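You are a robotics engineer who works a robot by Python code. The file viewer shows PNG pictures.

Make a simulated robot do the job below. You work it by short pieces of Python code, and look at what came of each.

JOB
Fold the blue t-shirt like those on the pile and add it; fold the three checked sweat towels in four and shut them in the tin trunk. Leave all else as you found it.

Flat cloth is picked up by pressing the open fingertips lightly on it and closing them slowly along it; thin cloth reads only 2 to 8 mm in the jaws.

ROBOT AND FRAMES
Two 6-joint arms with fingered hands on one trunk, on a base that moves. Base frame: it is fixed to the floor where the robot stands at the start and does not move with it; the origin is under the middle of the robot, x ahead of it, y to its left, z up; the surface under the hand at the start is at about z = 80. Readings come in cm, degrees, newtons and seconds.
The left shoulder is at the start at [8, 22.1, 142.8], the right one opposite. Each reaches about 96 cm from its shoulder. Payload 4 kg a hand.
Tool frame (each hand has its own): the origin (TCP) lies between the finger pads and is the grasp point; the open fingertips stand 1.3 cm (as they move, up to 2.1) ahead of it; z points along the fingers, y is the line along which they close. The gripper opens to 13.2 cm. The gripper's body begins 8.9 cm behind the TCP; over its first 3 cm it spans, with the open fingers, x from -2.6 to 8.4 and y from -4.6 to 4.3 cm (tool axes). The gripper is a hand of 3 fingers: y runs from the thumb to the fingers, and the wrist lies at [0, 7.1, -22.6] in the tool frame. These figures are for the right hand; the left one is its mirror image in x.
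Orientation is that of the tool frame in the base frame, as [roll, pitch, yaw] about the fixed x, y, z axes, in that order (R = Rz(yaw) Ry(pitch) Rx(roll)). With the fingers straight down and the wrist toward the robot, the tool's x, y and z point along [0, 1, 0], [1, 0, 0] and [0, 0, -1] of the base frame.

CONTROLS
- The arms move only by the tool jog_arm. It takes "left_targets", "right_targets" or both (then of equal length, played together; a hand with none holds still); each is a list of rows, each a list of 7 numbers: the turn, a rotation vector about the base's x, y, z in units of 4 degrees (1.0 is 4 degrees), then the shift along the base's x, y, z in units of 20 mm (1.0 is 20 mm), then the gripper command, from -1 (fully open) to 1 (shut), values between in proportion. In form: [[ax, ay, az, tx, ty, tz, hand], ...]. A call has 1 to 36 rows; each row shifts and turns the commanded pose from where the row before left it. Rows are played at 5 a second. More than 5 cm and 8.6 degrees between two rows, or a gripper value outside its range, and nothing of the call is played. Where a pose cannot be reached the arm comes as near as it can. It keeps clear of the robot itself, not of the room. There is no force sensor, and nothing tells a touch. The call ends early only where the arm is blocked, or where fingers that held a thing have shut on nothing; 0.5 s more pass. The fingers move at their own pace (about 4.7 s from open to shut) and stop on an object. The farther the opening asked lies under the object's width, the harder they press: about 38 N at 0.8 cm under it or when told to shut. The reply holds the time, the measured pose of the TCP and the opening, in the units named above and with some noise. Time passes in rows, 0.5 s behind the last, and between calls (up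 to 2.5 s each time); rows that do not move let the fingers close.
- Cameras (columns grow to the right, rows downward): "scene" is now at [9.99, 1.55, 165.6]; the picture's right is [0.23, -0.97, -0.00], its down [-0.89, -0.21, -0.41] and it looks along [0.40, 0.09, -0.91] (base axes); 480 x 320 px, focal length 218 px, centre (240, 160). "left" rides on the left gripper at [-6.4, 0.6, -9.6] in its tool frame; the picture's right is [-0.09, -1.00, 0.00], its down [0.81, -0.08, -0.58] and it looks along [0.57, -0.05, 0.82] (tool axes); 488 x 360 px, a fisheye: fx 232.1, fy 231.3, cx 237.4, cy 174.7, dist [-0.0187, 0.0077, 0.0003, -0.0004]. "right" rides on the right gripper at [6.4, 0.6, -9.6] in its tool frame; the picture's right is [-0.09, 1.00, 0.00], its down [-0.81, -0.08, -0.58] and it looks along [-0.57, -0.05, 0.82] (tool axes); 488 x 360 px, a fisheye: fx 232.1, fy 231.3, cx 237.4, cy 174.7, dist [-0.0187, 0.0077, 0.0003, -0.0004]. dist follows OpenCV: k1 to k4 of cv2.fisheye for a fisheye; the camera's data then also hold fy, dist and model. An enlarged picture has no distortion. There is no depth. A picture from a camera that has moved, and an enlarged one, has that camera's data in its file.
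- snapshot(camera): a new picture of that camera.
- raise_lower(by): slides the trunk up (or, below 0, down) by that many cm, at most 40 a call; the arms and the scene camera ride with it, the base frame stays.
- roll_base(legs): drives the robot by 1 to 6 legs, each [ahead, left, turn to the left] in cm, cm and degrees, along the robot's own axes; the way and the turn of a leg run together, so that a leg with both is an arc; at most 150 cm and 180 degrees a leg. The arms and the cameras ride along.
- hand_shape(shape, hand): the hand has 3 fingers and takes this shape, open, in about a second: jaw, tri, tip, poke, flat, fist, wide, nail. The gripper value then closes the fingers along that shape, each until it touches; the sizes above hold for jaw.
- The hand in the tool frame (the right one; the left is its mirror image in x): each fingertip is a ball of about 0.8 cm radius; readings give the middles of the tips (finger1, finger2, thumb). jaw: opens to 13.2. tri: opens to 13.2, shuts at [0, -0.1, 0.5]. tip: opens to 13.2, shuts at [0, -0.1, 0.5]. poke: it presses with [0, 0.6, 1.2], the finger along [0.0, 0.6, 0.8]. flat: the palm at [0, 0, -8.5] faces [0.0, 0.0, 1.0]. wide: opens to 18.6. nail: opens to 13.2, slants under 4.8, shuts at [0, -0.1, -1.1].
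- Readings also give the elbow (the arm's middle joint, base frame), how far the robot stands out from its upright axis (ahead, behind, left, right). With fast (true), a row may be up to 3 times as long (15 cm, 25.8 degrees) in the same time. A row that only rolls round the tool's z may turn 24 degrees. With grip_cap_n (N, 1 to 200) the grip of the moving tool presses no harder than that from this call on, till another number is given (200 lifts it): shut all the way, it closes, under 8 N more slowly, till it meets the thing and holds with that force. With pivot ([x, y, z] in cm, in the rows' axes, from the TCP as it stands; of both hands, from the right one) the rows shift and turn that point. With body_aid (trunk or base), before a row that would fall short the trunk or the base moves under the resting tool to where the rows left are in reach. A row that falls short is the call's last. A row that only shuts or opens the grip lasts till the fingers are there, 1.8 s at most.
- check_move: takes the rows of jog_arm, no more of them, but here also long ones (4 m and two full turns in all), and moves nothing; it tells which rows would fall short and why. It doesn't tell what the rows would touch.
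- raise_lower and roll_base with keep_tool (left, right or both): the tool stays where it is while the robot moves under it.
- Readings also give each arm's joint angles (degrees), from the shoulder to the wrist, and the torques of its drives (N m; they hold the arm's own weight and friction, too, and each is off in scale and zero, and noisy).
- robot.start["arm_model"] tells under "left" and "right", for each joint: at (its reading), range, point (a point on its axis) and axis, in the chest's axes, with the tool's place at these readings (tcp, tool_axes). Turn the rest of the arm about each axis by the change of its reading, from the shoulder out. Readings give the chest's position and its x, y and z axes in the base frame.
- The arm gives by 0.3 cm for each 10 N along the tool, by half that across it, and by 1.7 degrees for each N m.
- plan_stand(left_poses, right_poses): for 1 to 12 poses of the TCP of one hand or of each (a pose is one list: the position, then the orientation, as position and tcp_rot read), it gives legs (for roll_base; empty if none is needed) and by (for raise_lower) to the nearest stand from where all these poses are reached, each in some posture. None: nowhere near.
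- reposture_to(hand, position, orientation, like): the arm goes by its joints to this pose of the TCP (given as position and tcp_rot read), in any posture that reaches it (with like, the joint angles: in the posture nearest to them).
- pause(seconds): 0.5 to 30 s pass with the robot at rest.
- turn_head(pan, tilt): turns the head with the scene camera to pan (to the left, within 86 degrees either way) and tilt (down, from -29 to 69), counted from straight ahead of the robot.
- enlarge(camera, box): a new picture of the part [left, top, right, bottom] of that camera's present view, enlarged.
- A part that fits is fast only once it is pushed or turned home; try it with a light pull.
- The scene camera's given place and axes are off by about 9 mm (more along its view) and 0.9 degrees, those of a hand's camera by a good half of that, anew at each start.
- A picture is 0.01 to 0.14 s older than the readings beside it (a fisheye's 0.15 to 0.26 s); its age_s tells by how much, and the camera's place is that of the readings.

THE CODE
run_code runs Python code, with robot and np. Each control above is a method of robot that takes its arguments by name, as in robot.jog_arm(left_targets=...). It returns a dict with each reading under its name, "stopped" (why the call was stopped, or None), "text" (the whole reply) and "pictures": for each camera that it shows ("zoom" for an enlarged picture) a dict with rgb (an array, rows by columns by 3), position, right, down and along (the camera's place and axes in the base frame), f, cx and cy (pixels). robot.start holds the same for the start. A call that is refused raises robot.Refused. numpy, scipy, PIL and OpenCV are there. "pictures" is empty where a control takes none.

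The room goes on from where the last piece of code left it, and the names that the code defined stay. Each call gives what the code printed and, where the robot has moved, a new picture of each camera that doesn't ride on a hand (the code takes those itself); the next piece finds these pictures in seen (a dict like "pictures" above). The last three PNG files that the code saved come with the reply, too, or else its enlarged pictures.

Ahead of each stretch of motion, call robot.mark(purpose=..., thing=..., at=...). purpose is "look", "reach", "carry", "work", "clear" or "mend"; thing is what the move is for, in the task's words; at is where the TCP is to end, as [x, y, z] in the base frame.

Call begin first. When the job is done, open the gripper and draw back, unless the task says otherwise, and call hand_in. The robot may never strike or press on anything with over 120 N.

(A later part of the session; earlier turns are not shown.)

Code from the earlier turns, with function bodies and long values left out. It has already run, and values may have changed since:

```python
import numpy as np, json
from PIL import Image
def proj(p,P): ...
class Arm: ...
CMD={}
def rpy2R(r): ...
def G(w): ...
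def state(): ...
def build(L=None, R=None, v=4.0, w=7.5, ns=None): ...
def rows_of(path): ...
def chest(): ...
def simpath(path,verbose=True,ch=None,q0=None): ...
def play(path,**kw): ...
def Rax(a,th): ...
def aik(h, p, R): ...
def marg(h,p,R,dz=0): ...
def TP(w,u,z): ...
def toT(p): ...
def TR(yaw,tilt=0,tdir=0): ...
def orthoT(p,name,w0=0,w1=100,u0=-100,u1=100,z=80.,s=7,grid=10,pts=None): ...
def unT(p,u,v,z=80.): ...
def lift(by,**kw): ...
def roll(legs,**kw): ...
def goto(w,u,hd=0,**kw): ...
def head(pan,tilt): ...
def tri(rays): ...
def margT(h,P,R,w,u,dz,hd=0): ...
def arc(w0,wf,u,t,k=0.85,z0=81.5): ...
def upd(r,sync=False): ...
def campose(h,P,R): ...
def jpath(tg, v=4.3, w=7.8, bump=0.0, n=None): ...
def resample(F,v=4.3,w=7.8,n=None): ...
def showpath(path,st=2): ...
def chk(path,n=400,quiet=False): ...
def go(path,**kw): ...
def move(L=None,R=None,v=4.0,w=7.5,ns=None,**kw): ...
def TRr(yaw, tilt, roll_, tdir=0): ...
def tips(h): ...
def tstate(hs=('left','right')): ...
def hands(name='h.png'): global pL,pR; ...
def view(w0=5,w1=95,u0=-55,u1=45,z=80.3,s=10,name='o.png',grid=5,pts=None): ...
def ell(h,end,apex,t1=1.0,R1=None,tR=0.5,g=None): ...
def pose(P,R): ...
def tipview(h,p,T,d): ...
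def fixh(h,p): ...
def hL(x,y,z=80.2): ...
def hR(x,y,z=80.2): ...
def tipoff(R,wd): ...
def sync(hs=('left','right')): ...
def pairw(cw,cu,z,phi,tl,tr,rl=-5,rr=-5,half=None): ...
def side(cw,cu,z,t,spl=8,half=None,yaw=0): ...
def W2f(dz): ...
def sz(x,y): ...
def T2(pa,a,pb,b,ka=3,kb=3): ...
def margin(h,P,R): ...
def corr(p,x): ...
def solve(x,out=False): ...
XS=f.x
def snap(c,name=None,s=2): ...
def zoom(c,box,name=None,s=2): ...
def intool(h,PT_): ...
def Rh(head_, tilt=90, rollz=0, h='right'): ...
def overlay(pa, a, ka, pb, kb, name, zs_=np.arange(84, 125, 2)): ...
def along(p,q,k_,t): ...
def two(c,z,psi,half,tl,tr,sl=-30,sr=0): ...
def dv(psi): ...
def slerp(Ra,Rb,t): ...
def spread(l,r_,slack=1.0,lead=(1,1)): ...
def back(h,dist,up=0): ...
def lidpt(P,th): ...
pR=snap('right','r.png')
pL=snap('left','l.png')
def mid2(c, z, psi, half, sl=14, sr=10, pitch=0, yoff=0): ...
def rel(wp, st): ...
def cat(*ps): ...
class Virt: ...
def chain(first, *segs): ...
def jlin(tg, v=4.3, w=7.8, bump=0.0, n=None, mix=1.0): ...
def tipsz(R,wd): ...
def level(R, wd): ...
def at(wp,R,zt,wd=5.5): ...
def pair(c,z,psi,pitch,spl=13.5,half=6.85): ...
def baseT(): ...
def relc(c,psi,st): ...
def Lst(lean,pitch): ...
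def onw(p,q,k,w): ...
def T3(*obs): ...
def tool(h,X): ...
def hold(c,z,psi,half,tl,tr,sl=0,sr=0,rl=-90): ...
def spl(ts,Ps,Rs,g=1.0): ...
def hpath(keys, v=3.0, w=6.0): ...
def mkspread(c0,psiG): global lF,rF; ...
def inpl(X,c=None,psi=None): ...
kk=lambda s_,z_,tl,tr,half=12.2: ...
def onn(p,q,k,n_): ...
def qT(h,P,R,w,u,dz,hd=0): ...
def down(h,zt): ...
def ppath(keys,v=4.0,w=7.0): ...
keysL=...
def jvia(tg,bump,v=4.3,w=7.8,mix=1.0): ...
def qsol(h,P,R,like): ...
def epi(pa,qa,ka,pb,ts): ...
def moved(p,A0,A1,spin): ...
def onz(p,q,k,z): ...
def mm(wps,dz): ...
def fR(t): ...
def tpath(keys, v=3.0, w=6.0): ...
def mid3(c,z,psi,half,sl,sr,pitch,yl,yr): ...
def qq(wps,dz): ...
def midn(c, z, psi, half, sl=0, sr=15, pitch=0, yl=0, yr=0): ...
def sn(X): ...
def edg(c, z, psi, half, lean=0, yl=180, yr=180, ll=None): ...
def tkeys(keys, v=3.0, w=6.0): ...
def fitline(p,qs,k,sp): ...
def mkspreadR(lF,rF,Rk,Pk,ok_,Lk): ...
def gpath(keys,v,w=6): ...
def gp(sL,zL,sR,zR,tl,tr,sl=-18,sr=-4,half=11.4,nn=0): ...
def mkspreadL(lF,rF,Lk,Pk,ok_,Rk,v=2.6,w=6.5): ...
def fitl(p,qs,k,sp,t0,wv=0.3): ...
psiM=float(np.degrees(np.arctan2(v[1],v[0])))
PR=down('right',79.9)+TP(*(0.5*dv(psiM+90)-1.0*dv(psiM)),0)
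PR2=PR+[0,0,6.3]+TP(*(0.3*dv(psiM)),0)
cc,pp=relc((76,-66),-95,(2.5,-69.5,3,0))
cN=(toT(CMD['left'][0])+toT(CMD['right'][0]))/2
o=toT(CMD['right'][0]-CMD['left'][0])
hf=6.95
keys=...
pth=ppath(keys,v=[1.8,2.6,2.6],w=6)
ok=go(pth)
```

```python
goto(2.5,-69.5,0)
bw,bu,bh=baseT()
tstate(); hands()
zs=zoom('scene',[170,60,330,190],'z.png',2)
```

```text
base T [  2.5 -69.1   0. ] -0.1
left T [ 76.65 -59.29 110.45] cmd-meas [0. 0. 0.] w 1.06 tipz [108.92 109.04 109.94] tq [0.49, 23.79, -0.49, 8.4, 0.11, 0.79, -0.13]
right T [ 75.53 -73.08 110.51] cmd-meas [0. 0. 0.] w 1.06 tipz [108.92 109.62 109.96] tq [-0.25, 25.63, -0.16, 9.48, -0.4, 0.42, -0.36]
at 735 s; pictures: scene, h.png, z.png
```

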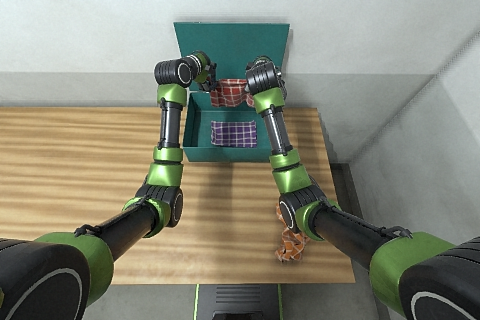

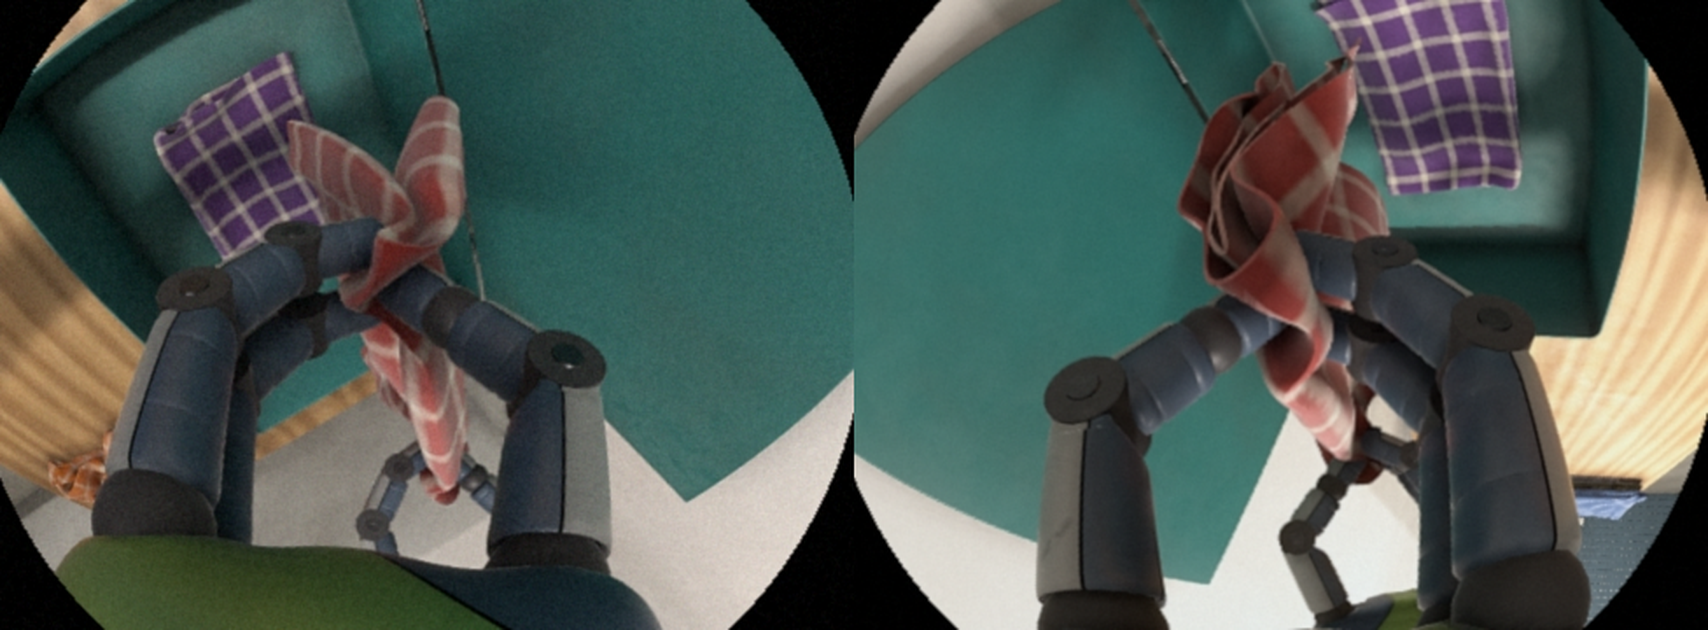

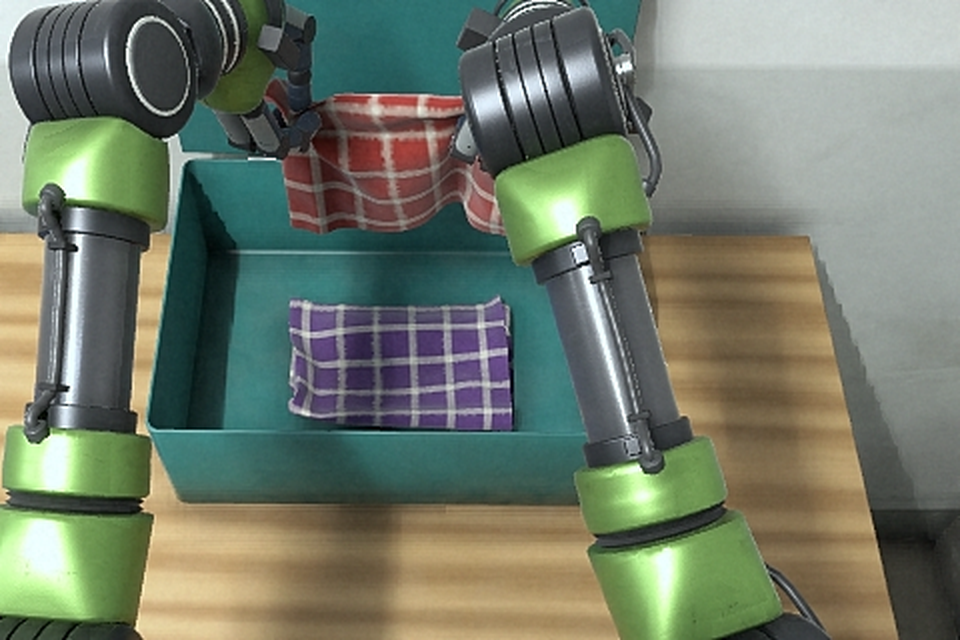

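```python
print('far-left',T3((zs,(291,299),2),(pR,(1392-854,190),1.75),(pL,(287,52),1.75)))
print('near-left',T3((zs,(291,412),2),(pR,(1518-854,187),1.75),(pL,(155,133),1.75)))
print('red near-left bottom',T3((zs,(292,226),2),(pL,(288,121),1.75)))
for q in [(500,298),(512,428),(412,307),(412,420)]: print(onz(zs,q,2,82).round(1))
for z in(96.5,97.5): print(onz(pL,(445,97),1.75,z).round(1),onz(pR,(1354-854,42),1.75,z).round(1),onz(pR,(1280-854,64),1.75,z).round(1))
zr=zoom('right',[260,0,400,120],'zr.png',2)
```

```text
far-left (array([ 81.5, -55.7,  81.2]), [0.46, 0.43, 0.21])
near-left (array([ 67.6, -56.4,  82.2]), [0.07, 0.28, 0.23])
red near-left bottom (array([ 77.4, -57.4,  96.9]), [0.11, 0.11])
[ 81.6 -76.3  82. ]
[ 66.4 -77.   82. ]
[ 80.3 -67.5  82. ]
[ 67.2 -67.7  82. ]
[ 87.6 -60.5  96.5] [ 75.4 -76.3  96.5] [ 79.8 -76.2  96.5]
[ 87.1 -60.1  97.5] [ 75.1 -76.5  97.5] [ 79.3 -76.4  97.5]
at 735 s; pictures: zr.png
```

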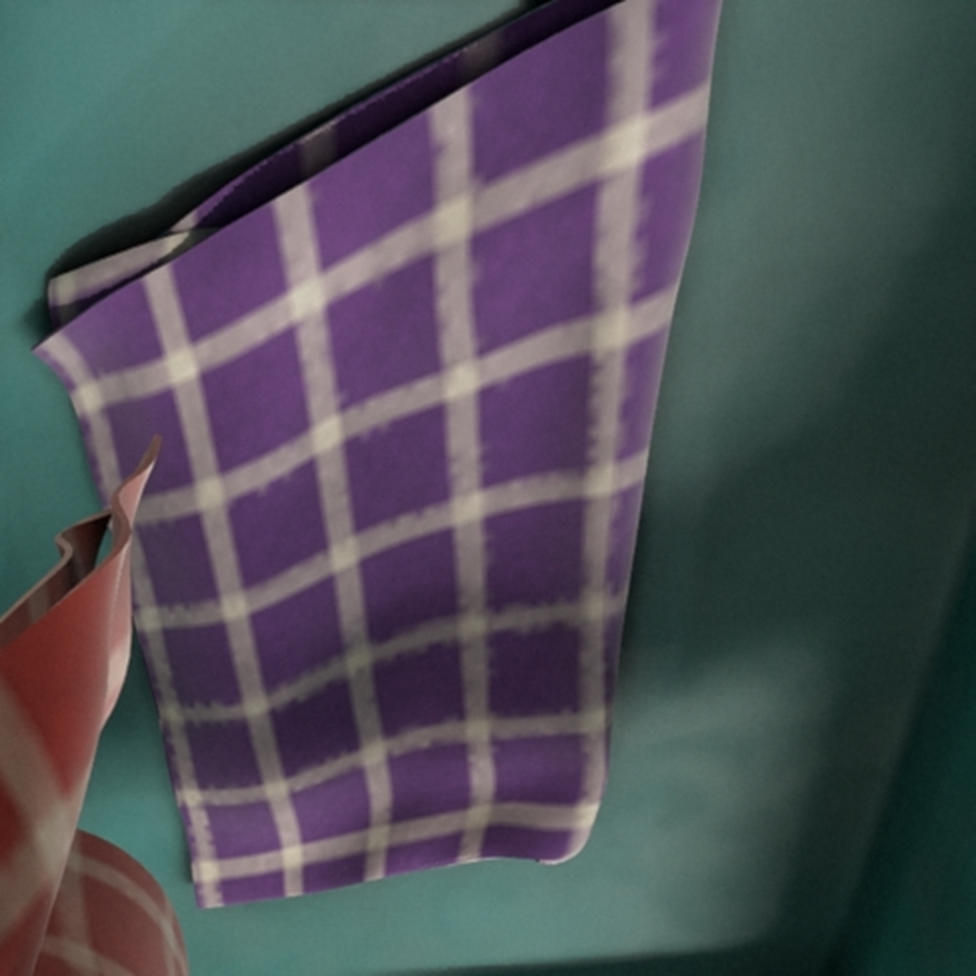

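```python
cN=(toT(CMD['left'][0])+toT(CMD['right'][0]))/2; o=toT(CMD['right'][0]-CMD['left'][0]); ps0=np.degrees(np.arctan2(o[1],o[0]))
hf=7.1; uL=-65.8
keysR=[(cN[0],cN[1],110.5,ps0,6.95,12.5,12.5,27,-15),(81.3,-66,103.4,-93,hf,11.5,11.5,29,-14),(84,uL,96.4,-91,hf,11.5,11.5,30,-13),(80.6,uL,94.6,-91,hf,11.5,11.5,30,-13),(76.6,uL,91.0,-91,hf,11.5,11.5,27,-13),(73.4,uL,87.9,-91,hf,11.5,11.5,22,-13),(71.3,uL,86.3,-91,hf,11.5,11.5,16,-13),(69.6,uL,85.4,-91,hf,11.5,11.5,12,-13)]
pth=ppath(keysR,v=[3,2.6,1.4,1.5,1.5,1.3,1.1])
simpath(pth)
robot.mark(purpose='carry',thing='red sweat towel',at=[float(x) for x in pth['right'][-1][0].round(1)])
ok=go(pth)
tstate(); hands()
zs=zoom('scene',[170,90,300,190],'z.png',2)
```

```text
left rows 21 maxerr 0.02 bad [] qmin [ -6.  16.   0.  58.  23. -48. 144.] qmax [ -5.  31.   0.  89.  37. -23. 161.] end [ -6.  16.   0.  70.  23. -35. 161.] step 7
right rows 21 maxerr 0.02 bad [] qmin [ -19.   19.    0.   55.  -38.  -53. -135.] qmax [ -16.   34.    0.   88.  -23.  -26. -121.] end [ -19.   19.    0.   67.  -23.  -40. -132.] step 8
left T [ 69.63 -58.64  85.41] cmd-meas [ 0.09 -0.06 -0.01] w 1.06 tipz [83.93 84.25 84.78] tq [0.31, 20.91, 0.06, 8.01, -0.07, 0.64, -0.31]
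right T [ 69.43 -72.77  85.39] cmd-meas [ 0.05 -0.13  0.01] w 1.06 tipz [84.03 84.52 84.73] tq [0.7, 22.76, -0.4, 10.06, -0.53, 0.01, -0.31]
at 740 s; pictures: scene, h.png, z.png
```

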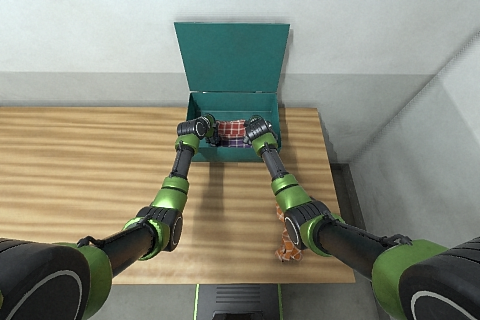

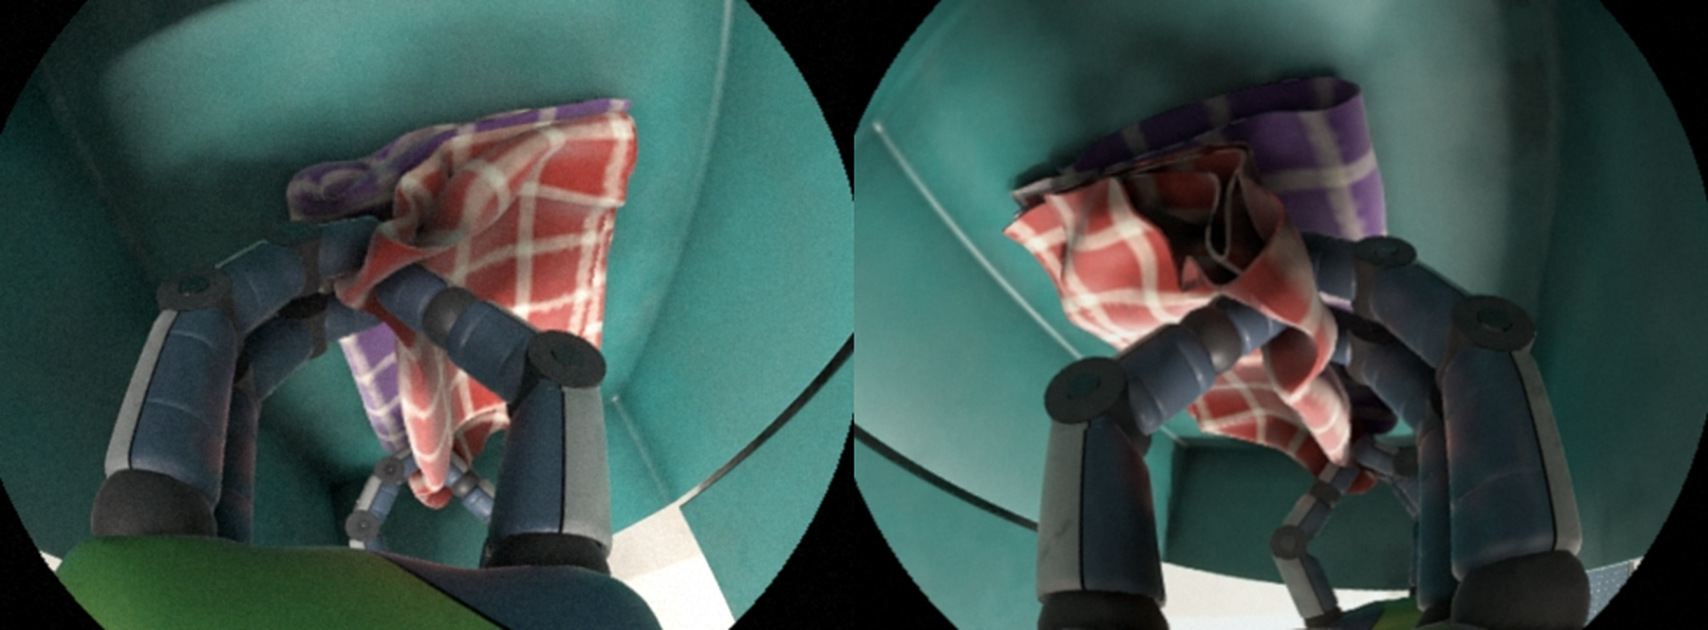

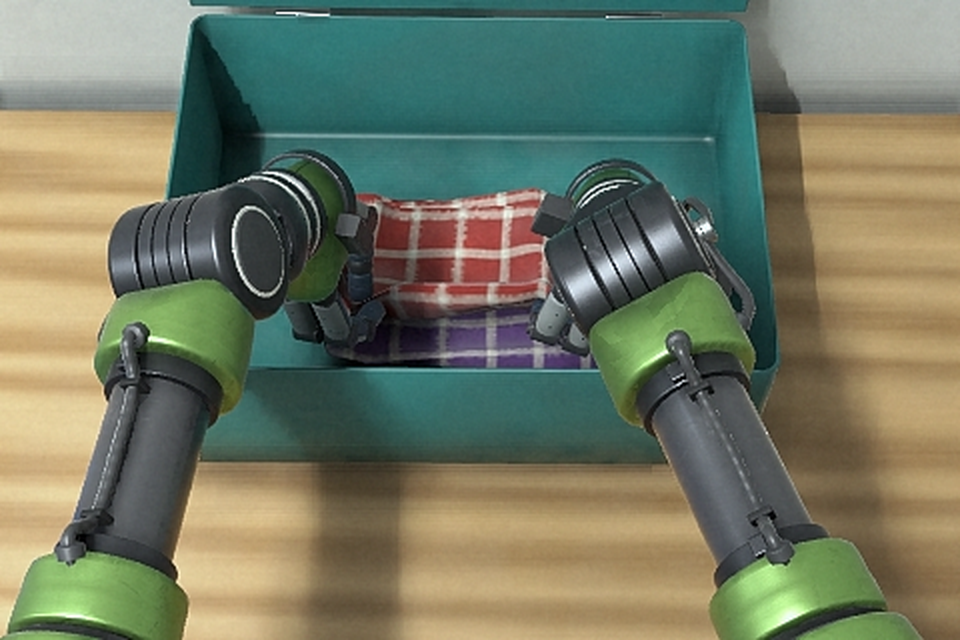

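```python
sh=TP(-1.5,0,-0.1)
robot.mark(purpose='clear',thing='red sweat towel',at=[float(x) for x in (CMD['right'][0]+TP(-1.5,0,20)).round(1)])
L0,R0=CMD['left'][0].copy(),CMD['right'][0].copy()
ok=move(L=[(L0+TP(-0.7,0,0),None,None),(L0+sh,None,G(3.8)),(L0+sh+TP(-0.3,0,4.5),None,G(4.5)),(L0+sh+TP(0,1,19),None,None)],
        R=[(R0+TP(-0.7,0,0),None,None),(R0+sh,None,G(3.8)),(R0+sh+TP(-0.3,0,4.5),None,G(4.5)),(R0+sh+TP(0,-1,19),None,None)],v=[0.7,1,1.5,3.8],ns=[0,6,0,0])
tstate(); hands()
zs=zoom('scene',[180,90,290,180],'z.png',2)
```

```text
left T [ 68.23 -57.38 104.26] cmd-meas [-0.01 -0.32  0.04] w 4.26 tipz [102.06 102.43 103.73] tq [-0.21, 21.63, -0.33, 7.35, 0.41, 0.48, 0.05]
right T [ 67.95 -73.75 104.32] cmd-meas [ 0.02 -0.15 -0.02] w 4.37 tipz [102.15 102.94 103.67] tq [-1.08, 24.13, -0.57, 8.83, -0.14, 0.27, -0.04]
at 744 s; pictures: scene, h.png, z.png
```

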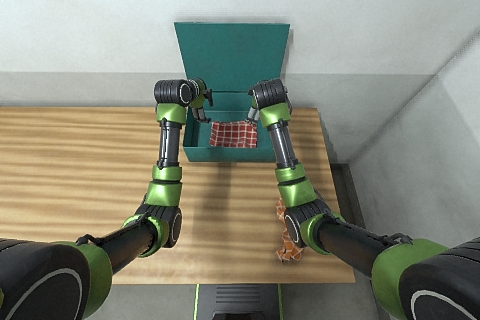

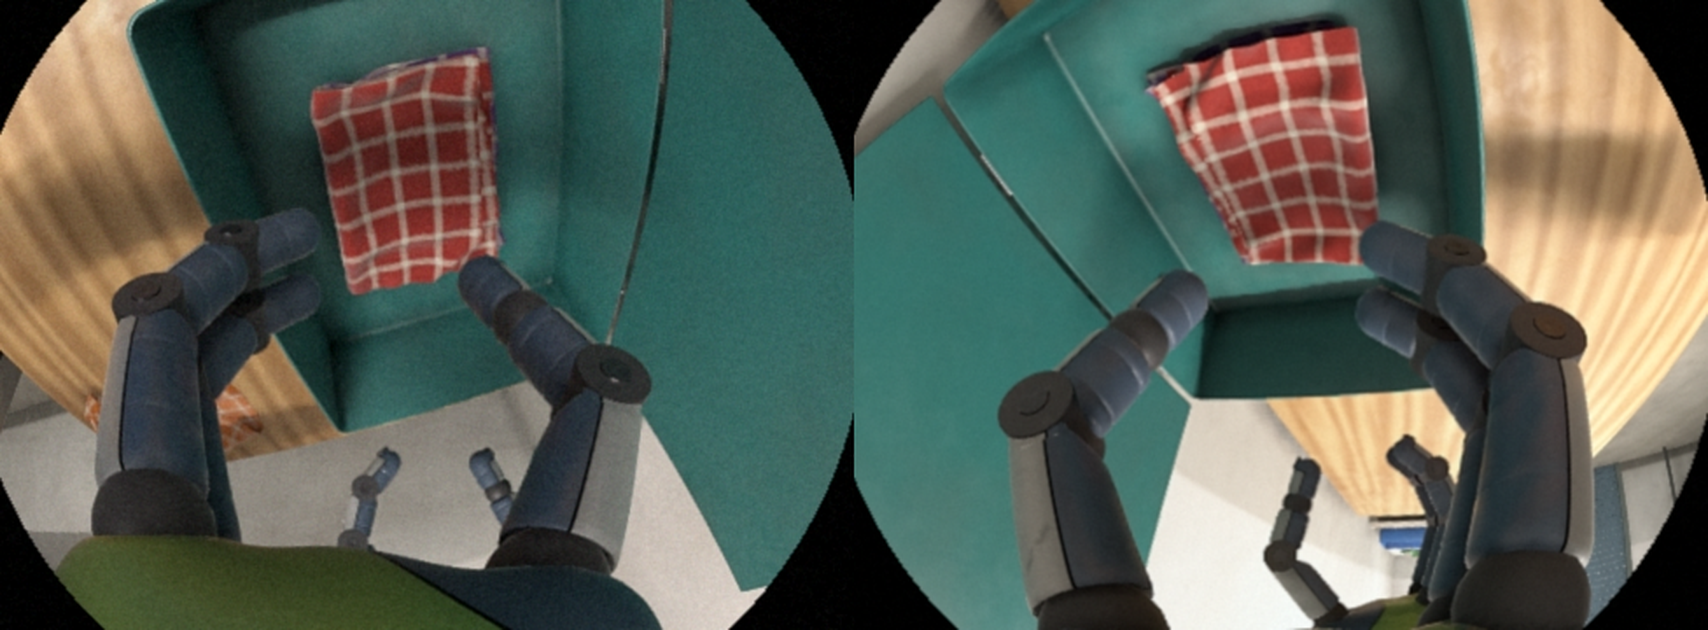

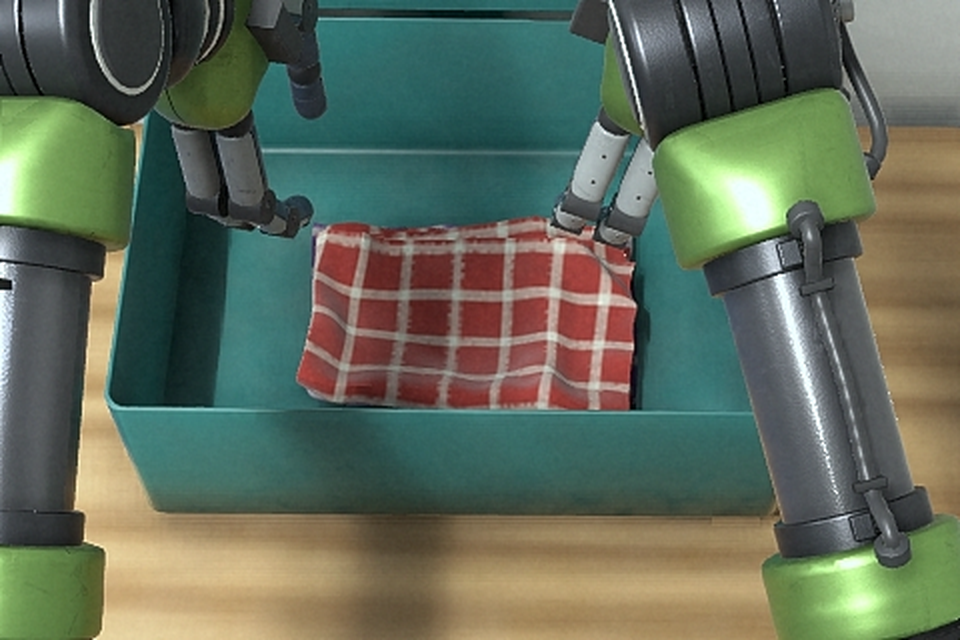

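```python
zs=zoom('scene',[255,185,335,275],'z.png',2)
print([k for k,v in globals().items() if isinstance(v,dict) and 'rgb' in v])
import os; print(sorted(os.listdir('.')))
```

```text
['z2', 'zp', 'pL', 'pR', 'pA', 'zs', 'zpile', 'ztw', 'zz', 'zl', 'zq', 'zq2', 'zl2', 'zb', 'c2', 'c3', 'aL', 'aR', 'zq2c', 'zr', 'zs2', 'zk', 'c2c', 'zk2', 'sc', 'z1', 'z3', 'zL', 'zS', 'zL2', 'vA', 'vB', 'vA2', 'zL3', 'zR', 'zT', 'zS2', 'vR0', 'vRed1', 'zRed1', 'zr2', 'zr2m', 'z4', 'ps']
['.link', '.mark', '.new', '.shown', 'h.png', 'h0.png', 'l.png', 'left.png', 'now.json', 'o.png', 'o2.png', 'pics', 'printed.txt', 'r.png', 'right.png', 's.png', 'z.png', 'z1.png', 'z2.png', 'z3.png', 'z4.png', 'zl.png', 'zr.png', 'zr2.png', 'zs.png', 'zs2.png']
at 744 s; pictures: z.png
```

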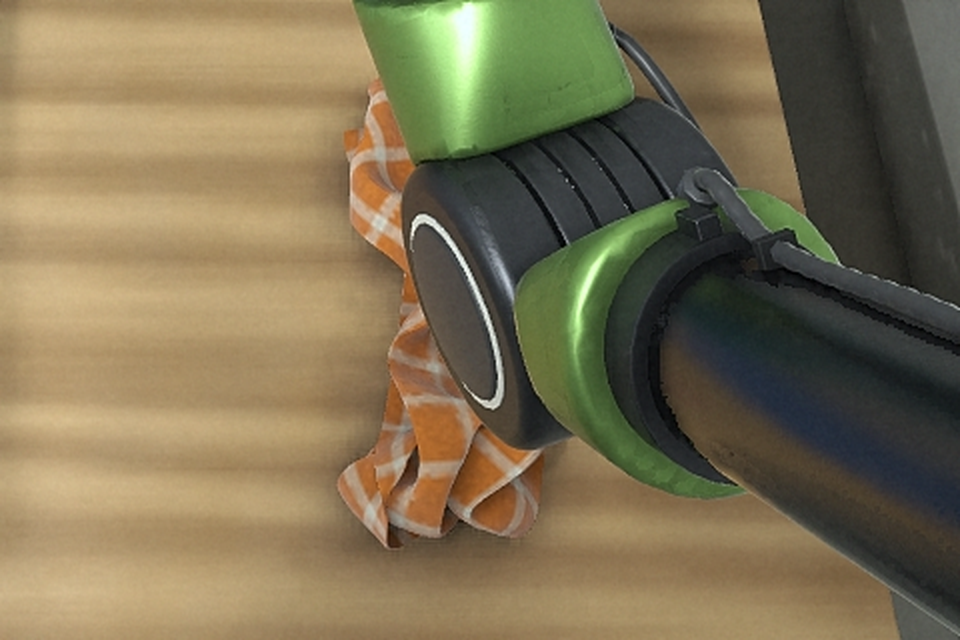

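```python
print(len(os.listdir('pics')), sorted(os.listdir('pics'))[:10], sorted(os.listdir('pics'))[-10:])
Pc=np.array([TP(31,-94,82),TP(20,-85,82),TP(44,-103,82)])
for k,v in list(globals().items()):
    if isinstance(v,dict) and 'rgb' in v and 'position' in v:
        q=proj({kk:(np.array(vv) if kk in('position','right','down','along') else vv) for kk,vv in v.items()},Pc); H,Wd=v['rgb'].shape[:2]
        if (q[:,0]>0).all() and (q[:,0]<Wd).all() and (q[:,1]>0).all() and (q[:,1]<H).all(): print(k,q.round(),toT(v['position']).round(),round(v['f']))
```

```text
1536 ['000_left.json', '000_left.png', '000_right.json', '000_right.png', '000_scene.json', '000_scene.png', '001_scene.json', '001_scene.png', '002_left.json', '002_left.png'] ['992_zoom.json', '992_zoom.png', '993_scene.json', '993_scene.png', '997_left.json', '997_left.png', '998_right.json', '998_right.png', '999_zoom.json', '999_zoom.png']
pL [[102. 245.]
 [ 54. 235.]
 [157. 250.]] [ 68. -49. 114.] 232
pA [[435. 204.]
 [424. 230.]
 [442. 177.]] [  3.  -8. 176.] 218
zs [[269. 146.]
 [195. 256.]
 [332.  32.]] [ 14. -69. 168.] 777
ztw [[363. 157.]
 [329. 242.]
 [388.  67.]] [  3.  -8. 176.] 723
sc [[412. 233.]
 [400. 261.]
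 [422. 205.]] [ 13. -18. 180.] 218
ps [[412. 234.]
 [400. 261.]
 [422. 205.]] [ 13. -18. 180.] 218
at 744 s; pictures: none, as the robot has not moved
```

```python
import json,glob
res=[]
for f in glob.glob('pics/*.json'):
    j=json.load(open(f))
    try: p={k:(np.array(j[k],float) if k in('position','right','down','along') else j[k]) for k in j}
    except Exception as e: continue
    if 'position' not in p: continue
    im=Image.open(f[:-5]+'.png'); Wd,H=im.size
    q=proj(p,Pc)
    if (q[:,0]>0).all() and (q[:,0]<Wd).all() and (q[:,1]>0).all() and (q[:,1]<H).all():
        a=np.asarray(im.convert('RGB')).astype(int)
        x0,y0=np.maximum(q.min(0)-0.3*np.ptp(q,axis=0).max(),0).astype(int); x1,y1=(q.max(0)+0.3*np.ptp(q,axis=0).max()).astype(int)
        b=a[y0:y1,x0:x1]; m=(b[...,0]>1.55*b[...,1])&(b[...,0]>2.2*b[...,2])&(b[...,0]>110)&(b[...,1]>1.2*b[...,2])
        res.append((int(m.sum()),f,toT(p['position']).round().tolist(),round(p['f'])))
res.sort(reverse=True); print(res[:14])
```

```text
[(2881, 'pics/046_zoom.json', [3.0, -8.0, 176.0], 723), (2715, 'pics/1242_zoom.json', [13.0, -69.0, 169.0], 777), (558, 'pics/763_left.json', [49.0, -49.0, 138.0], 232), (462, 'pics/751_scene.json', [12.0, -70.0, 169.0], 218), (449, 'pics/759_scene.json', [12.0, -70.0, 169.0], 218), (440, 'pics/755_scene.json', [12.0, -70.0, 169.0], 218), (406, 'pics/194_scene.json', [13.0, -25.0, 170.0], 218), (366, 'pics/383_right.json', [67.0, -66.0, 109.0], 232), (360, 'pics/869_scene.json', [13.0, -19.0, 170.0], 218), (351, 'pics/188_scene.json', [13.0, -25.0, 170.0], 218), (346, 'pics/855_scene.json', [13.0, -19.0, 170.0], 218), (343, 'pics/857_scene.json', [13.0, -19.0, 170.0], 218), (341, 'pics/179_scene.json', [13.0, -25.0, 170.0], 218), (336, 'pics/767_scene.json', [13.0, -70.0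, 182.0], 218)]
at 744 s; pictures: none, as the robot has not moved
```

```python
ims=[]
for f in ['pics/046_zoom','pics/763_left','pics/751_scene','pics/383_right']:
    j=json.load(open(f+'.json')); p={k:(np.array(j[k],float) if k in('position','right','down','along') else j[k]) for k in j}
    q=proj(p,Pc); c=q[0]; r=np.ptp(q,axis=0).max()*0.75
    ims.append(Image.open(f+'.png').convert('RGB').crop((int(c[0]-r),int(c[1]-r),int(c[0]+r),int(c[1]+r))).resize((600,600),Image.LANCZOS))
Image.fromarray(np.vstack([np.hstack([np.asarray(i) for i in ims[:2]]),np.hstack([np.asarray(i) for i in ims[2:]])])).save('o.png')
zl=zoom('left',[40,205,170,270],'zl.png',2)
```

```text
at 744 s; pictures: o.png, zl.png
```

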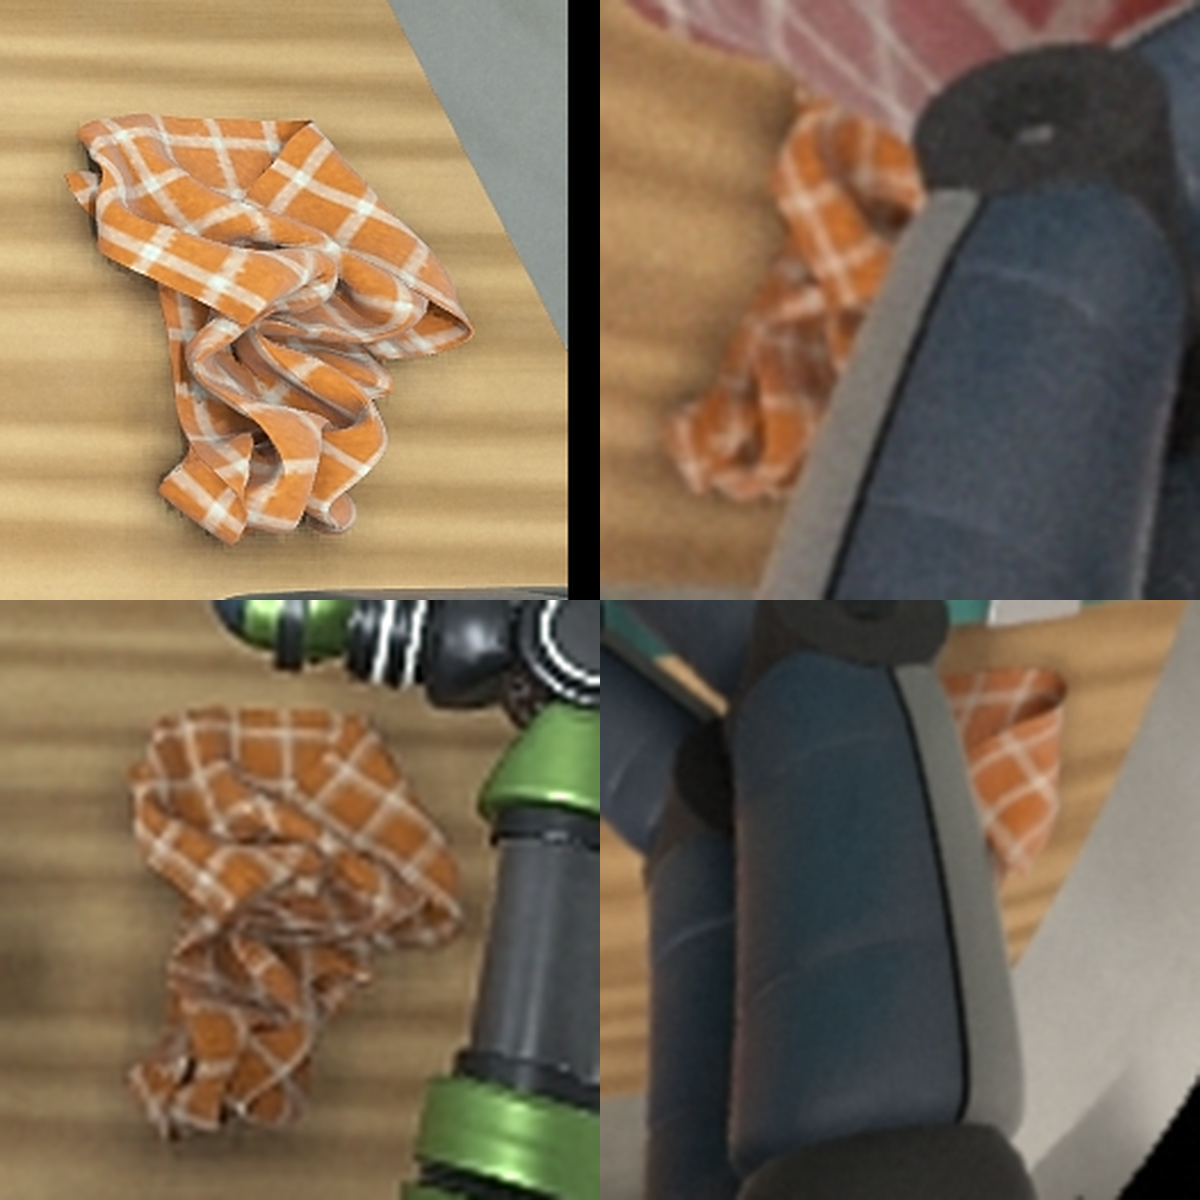

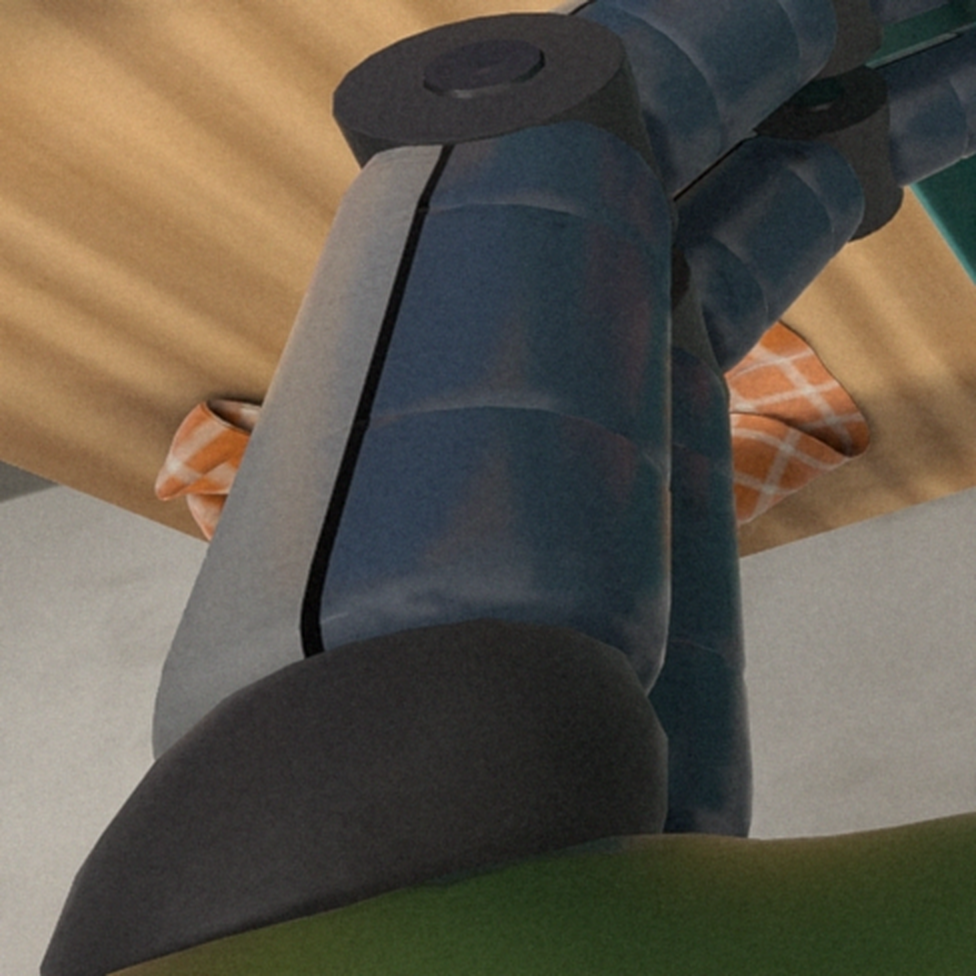

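```python
def ld(f):
    j=json.load(open(f+'.json')); p={k:(np.array(j[k],float) if k in('position','right','down','along') else j[k]) for k in j}; p['rgb']=np.asarray(Image.open(f+'.png').convert('RGB')); return p
p46=corr(ld('pics/046_zoom'),XS)
q=proj(p46,TP(22,-86,82)); print(q)
x0,y0=int(q[0]-40),int(q[1]-50)
Image.fromarray(p46['rgb']).crop((x0,y0,x0+90,y0+90)).resize((900,900),Image.LANCZOS).save('o.png'); print(x0,y0)
zs=zoom('scene',[270,230,315,270],'z.png',2)
zl=zoom('left',[45,222,80,257],'zl.png',1)
```

```text
[333.13380972 233.01436239]
293 183
at 744 s; pictures: o.png, z.png, zl.png
```

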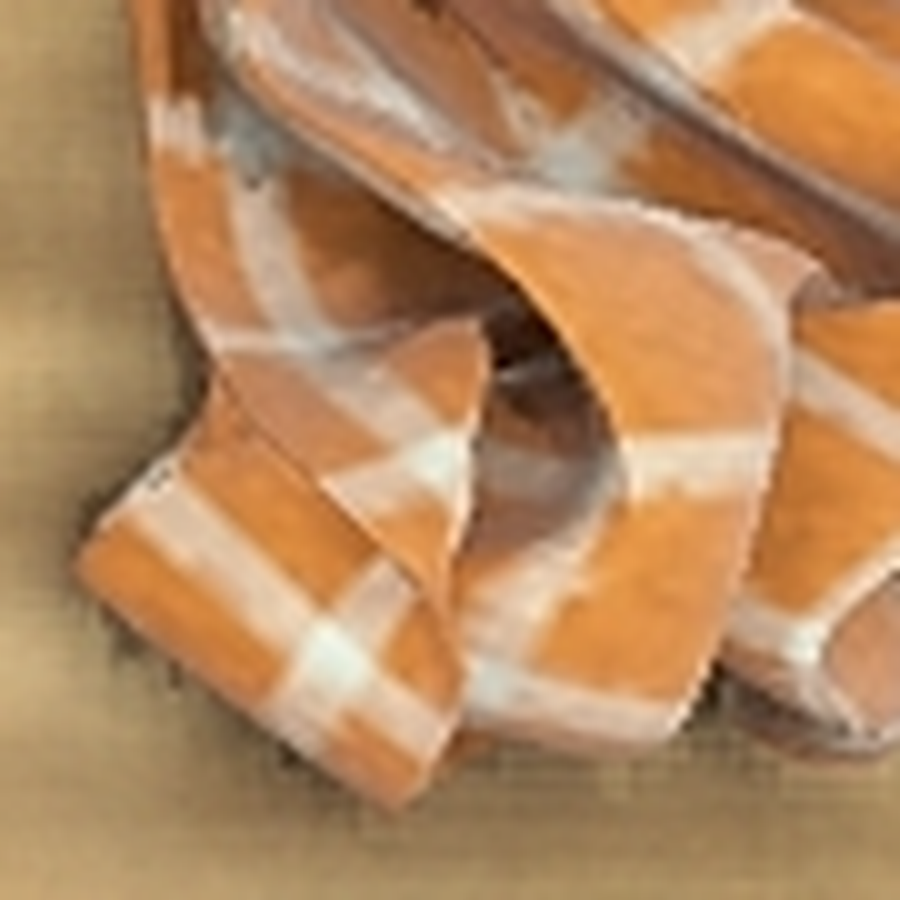

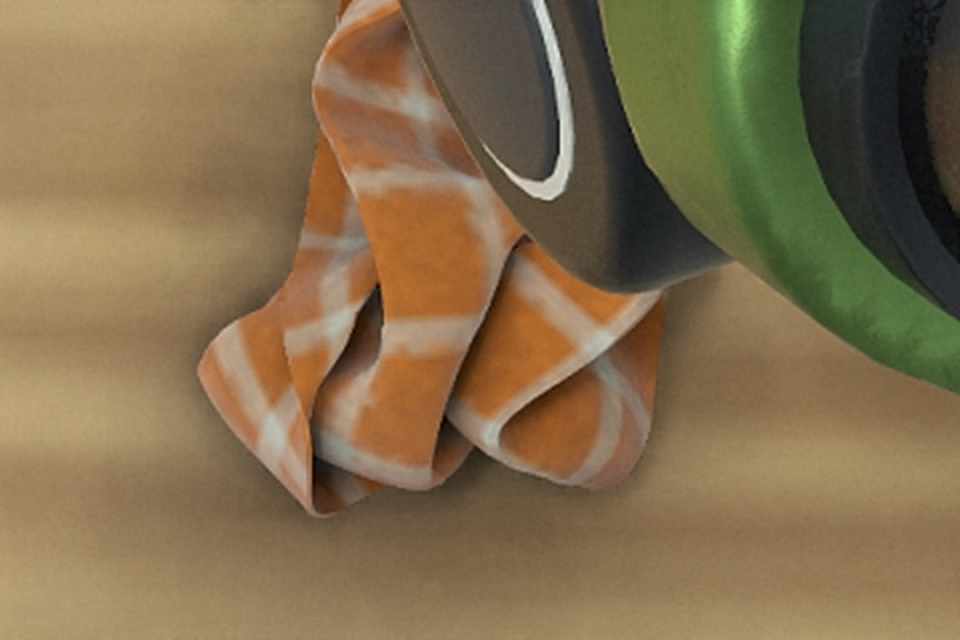

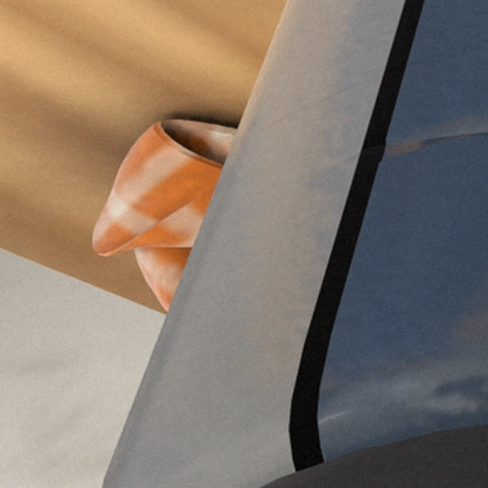

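```python
q=proj(p46,TP(38,-84,82)); print(q)
x0,y0=int(q[0]-35),int(q[1]-45)
Image.fromarray(p46['rgb']).crop((x0,y0,x0+100,y0+100)).resize((1000,1000),Image.LANCZOS).save('o.png'); print(x0,y0)
zs=zoom('scene',[268,190,298,225],'z.png',2)
q=proj(p46,TP(31,-94,82)); Image.fromarray(p46['rgb']).crop((int(q[0]-105),int(q[1]-105),int(q[0]+95),int(q[1]+115))).resize((1100,1210),Image.LANCZOS).save('o2.png'); print(int(q[0]-105),int(q[1]-105))
```

```text
[271.85366616 112.51795776]
236 67
261 58
at 744 s; pictures: o.png, z.png, o2.png
```

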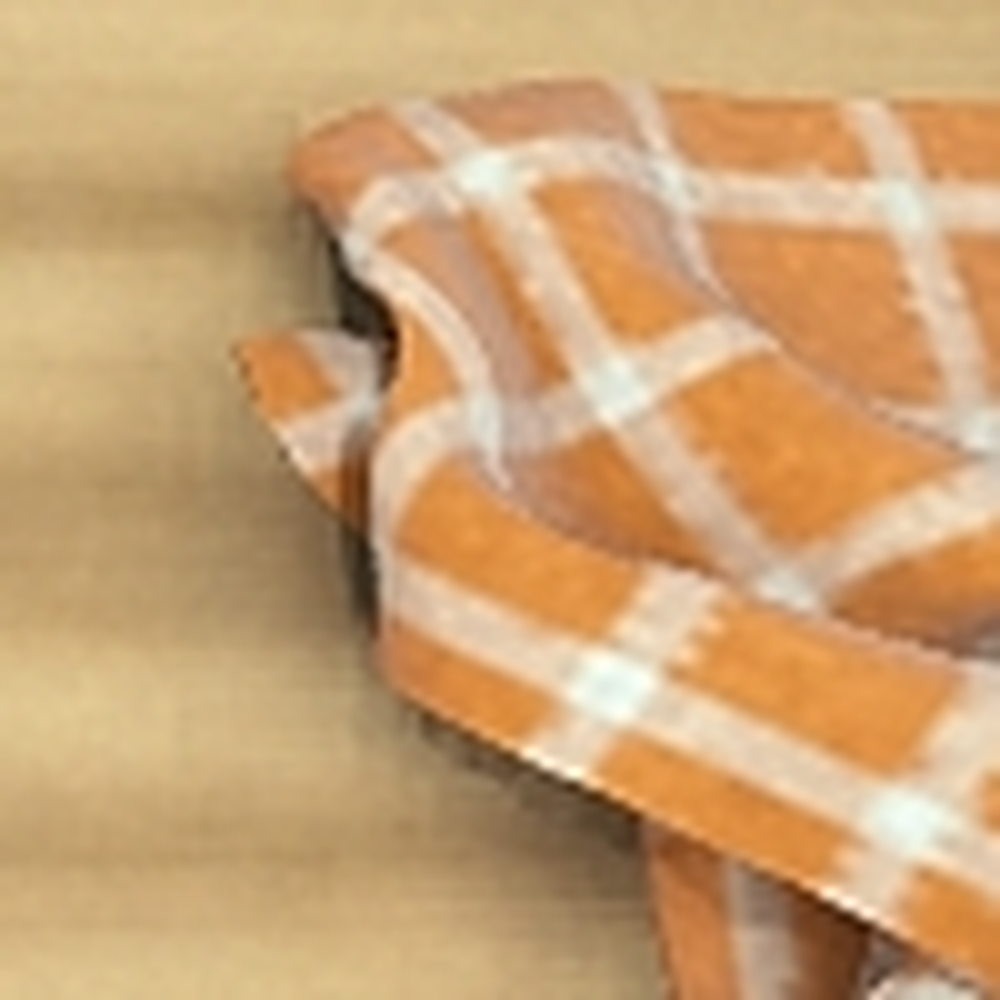

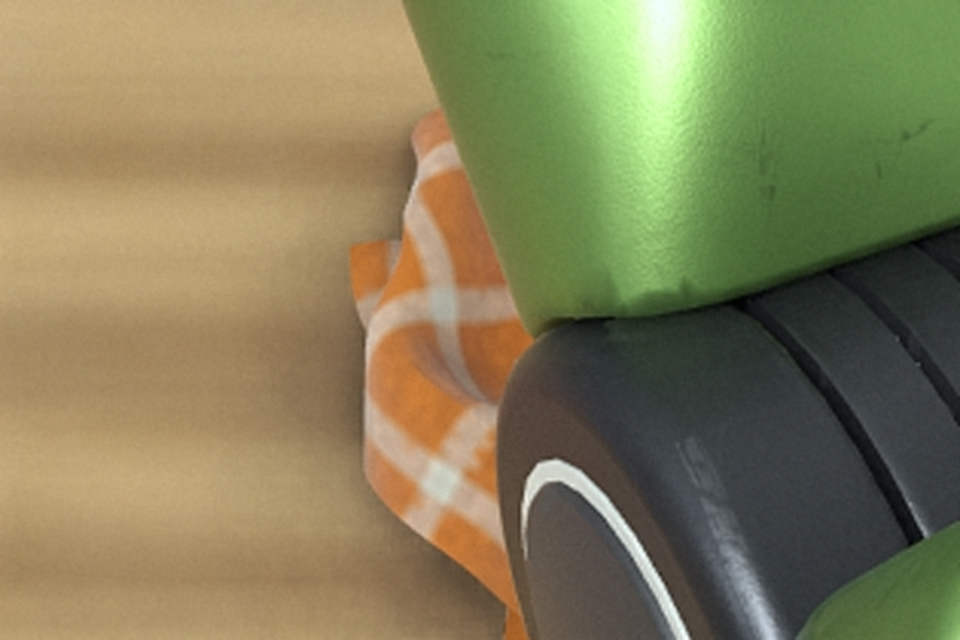

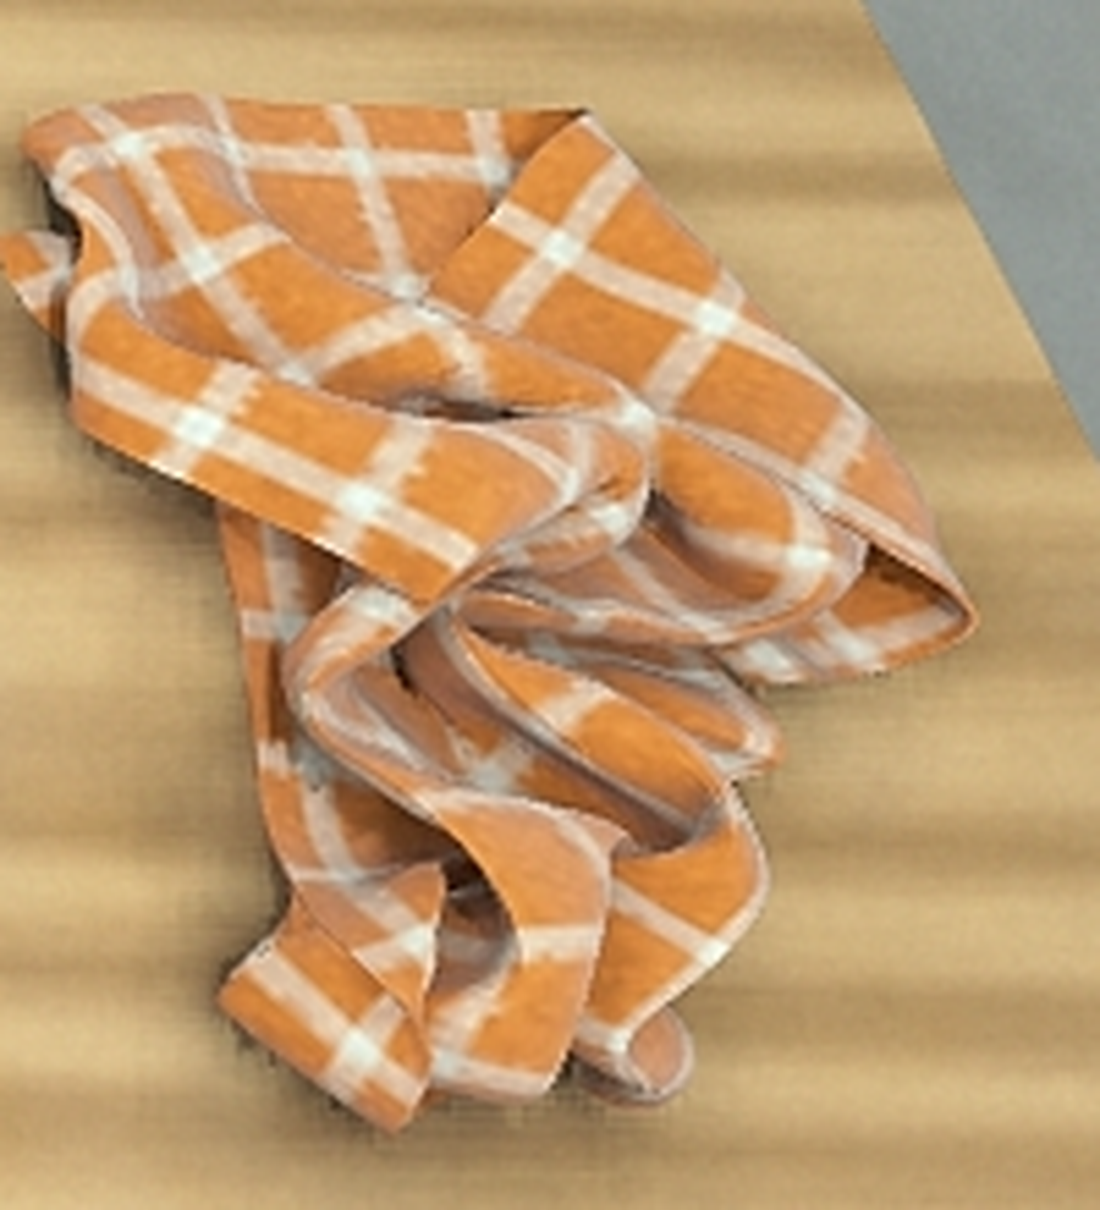

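```python
f46=lambda x,y:((x/10+236),(y/10+67))
print('corner',T3((p46,f46(232,345),1),(zs,(350,245),2)))
print('x a',T3((p46,f46(612,688),1),(zs,(440,483),2)))
print('x b',T3((p46,f46(485,430),1),(zs,(440,302),2)))
print('bend',T3((p46,f46(380,665),1),(zs,(366,470),2)))
print('farleft',T3((p46,f46(290,165),1),(zs,(413,135),2)))
g46=lambda x,y:((x/5.5+261),(y/5.5+58))
for nm,q,z in [('loop',(585,112),82),('rightloop',(975,620),82),('flapB',(395,1130),84),('flapA',(220,990),82)]: print(nm,onz(p46,g46(*q),1,z).round(1))
```

```text
corner (array([ 40.4, -84.4,  80. ]), [0.04, 0.04])
x a (array([ 34.4, -85.5,  82.9]), [0.0, 0.0])
x b (array([ 38.5, -86. ,  81.9]), [0.09, 0.09])
bend (array([ 35.3, -84.3,  80.7]), [0.13, 0.13])
farleft (array([ 43. , -86. ,  80.3]), [0.02, 0.02])
loop [ 43.1 -99.3  82. ]
rightloop [  30.  -103.2   82. ]
flapB [ 18.  -82.8  84. ]
flapA [ 21.4 -81.7  82. ]
at 744 s; pictures: none, as the robot has not moved
```

```python
P_=lambda q,z=80.3:onz(p46,g46(*q),1,z)
a,b,c=P_((228,152),80.8),P_((354,160)),P_((488,168)); print(a.round(1),b.round(1),c.round(1),np.linalg.norm(b-a),np.linalg.norm(c-b))
print('margin far',np.linalg.norm(P_((338,104))-b),np.linalg.norm(P_((478,110))-c),'next',np.linalg.norm(P_((405,290))-b))
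a,b=P_((290,625)),P_((312,768)); print(a.round(1),b.round(1),np.linalg.norm(a-b),'margin left',np.linalg.norm(P_((240,625))-a),np.linalg.norm(P_((258,755))-b))
a,b,c=P_((562,248),82),P_((718,320),82),P_((492,213),82); print(np.linalg.norm(a-b),np.linalg.norm(a-c))
Z=lambda q,z=80.3:onz(zs,q,2,z)
print('corner margins',np.linalg.norm(Z((350,245))-Z((398,241))),np.linalg.norm(Z((350,245))-Z((360,310))))
print('spacing ridge',np.linalg.norm(np.array([34.4,-85.5,82.9])-np.array([38.5,-86,81.9])))
```

```text
[ 42.5 -90.8  80.8] [ 42.5 -94.4  80.3] [ 42.3 -97.8  80.3] 3.670683758847927 3.4024939174629374
margin far 1.5721757821092366 1.6642712785062348 next 3.5345840808618667
[ 30.3 -88.   80.3] [ 26.9 -87.2  80.3] 3.5583393741370295 margin left 1.2262023758972957 1.2206358657677212
3.6321947885043384 1.6638318501725373
corner margins 1.0936619828527363 1.4891250079574903
spacing ridge 4.2497058721751575
at 744 s; pictures: none, as the robot has not moved
```

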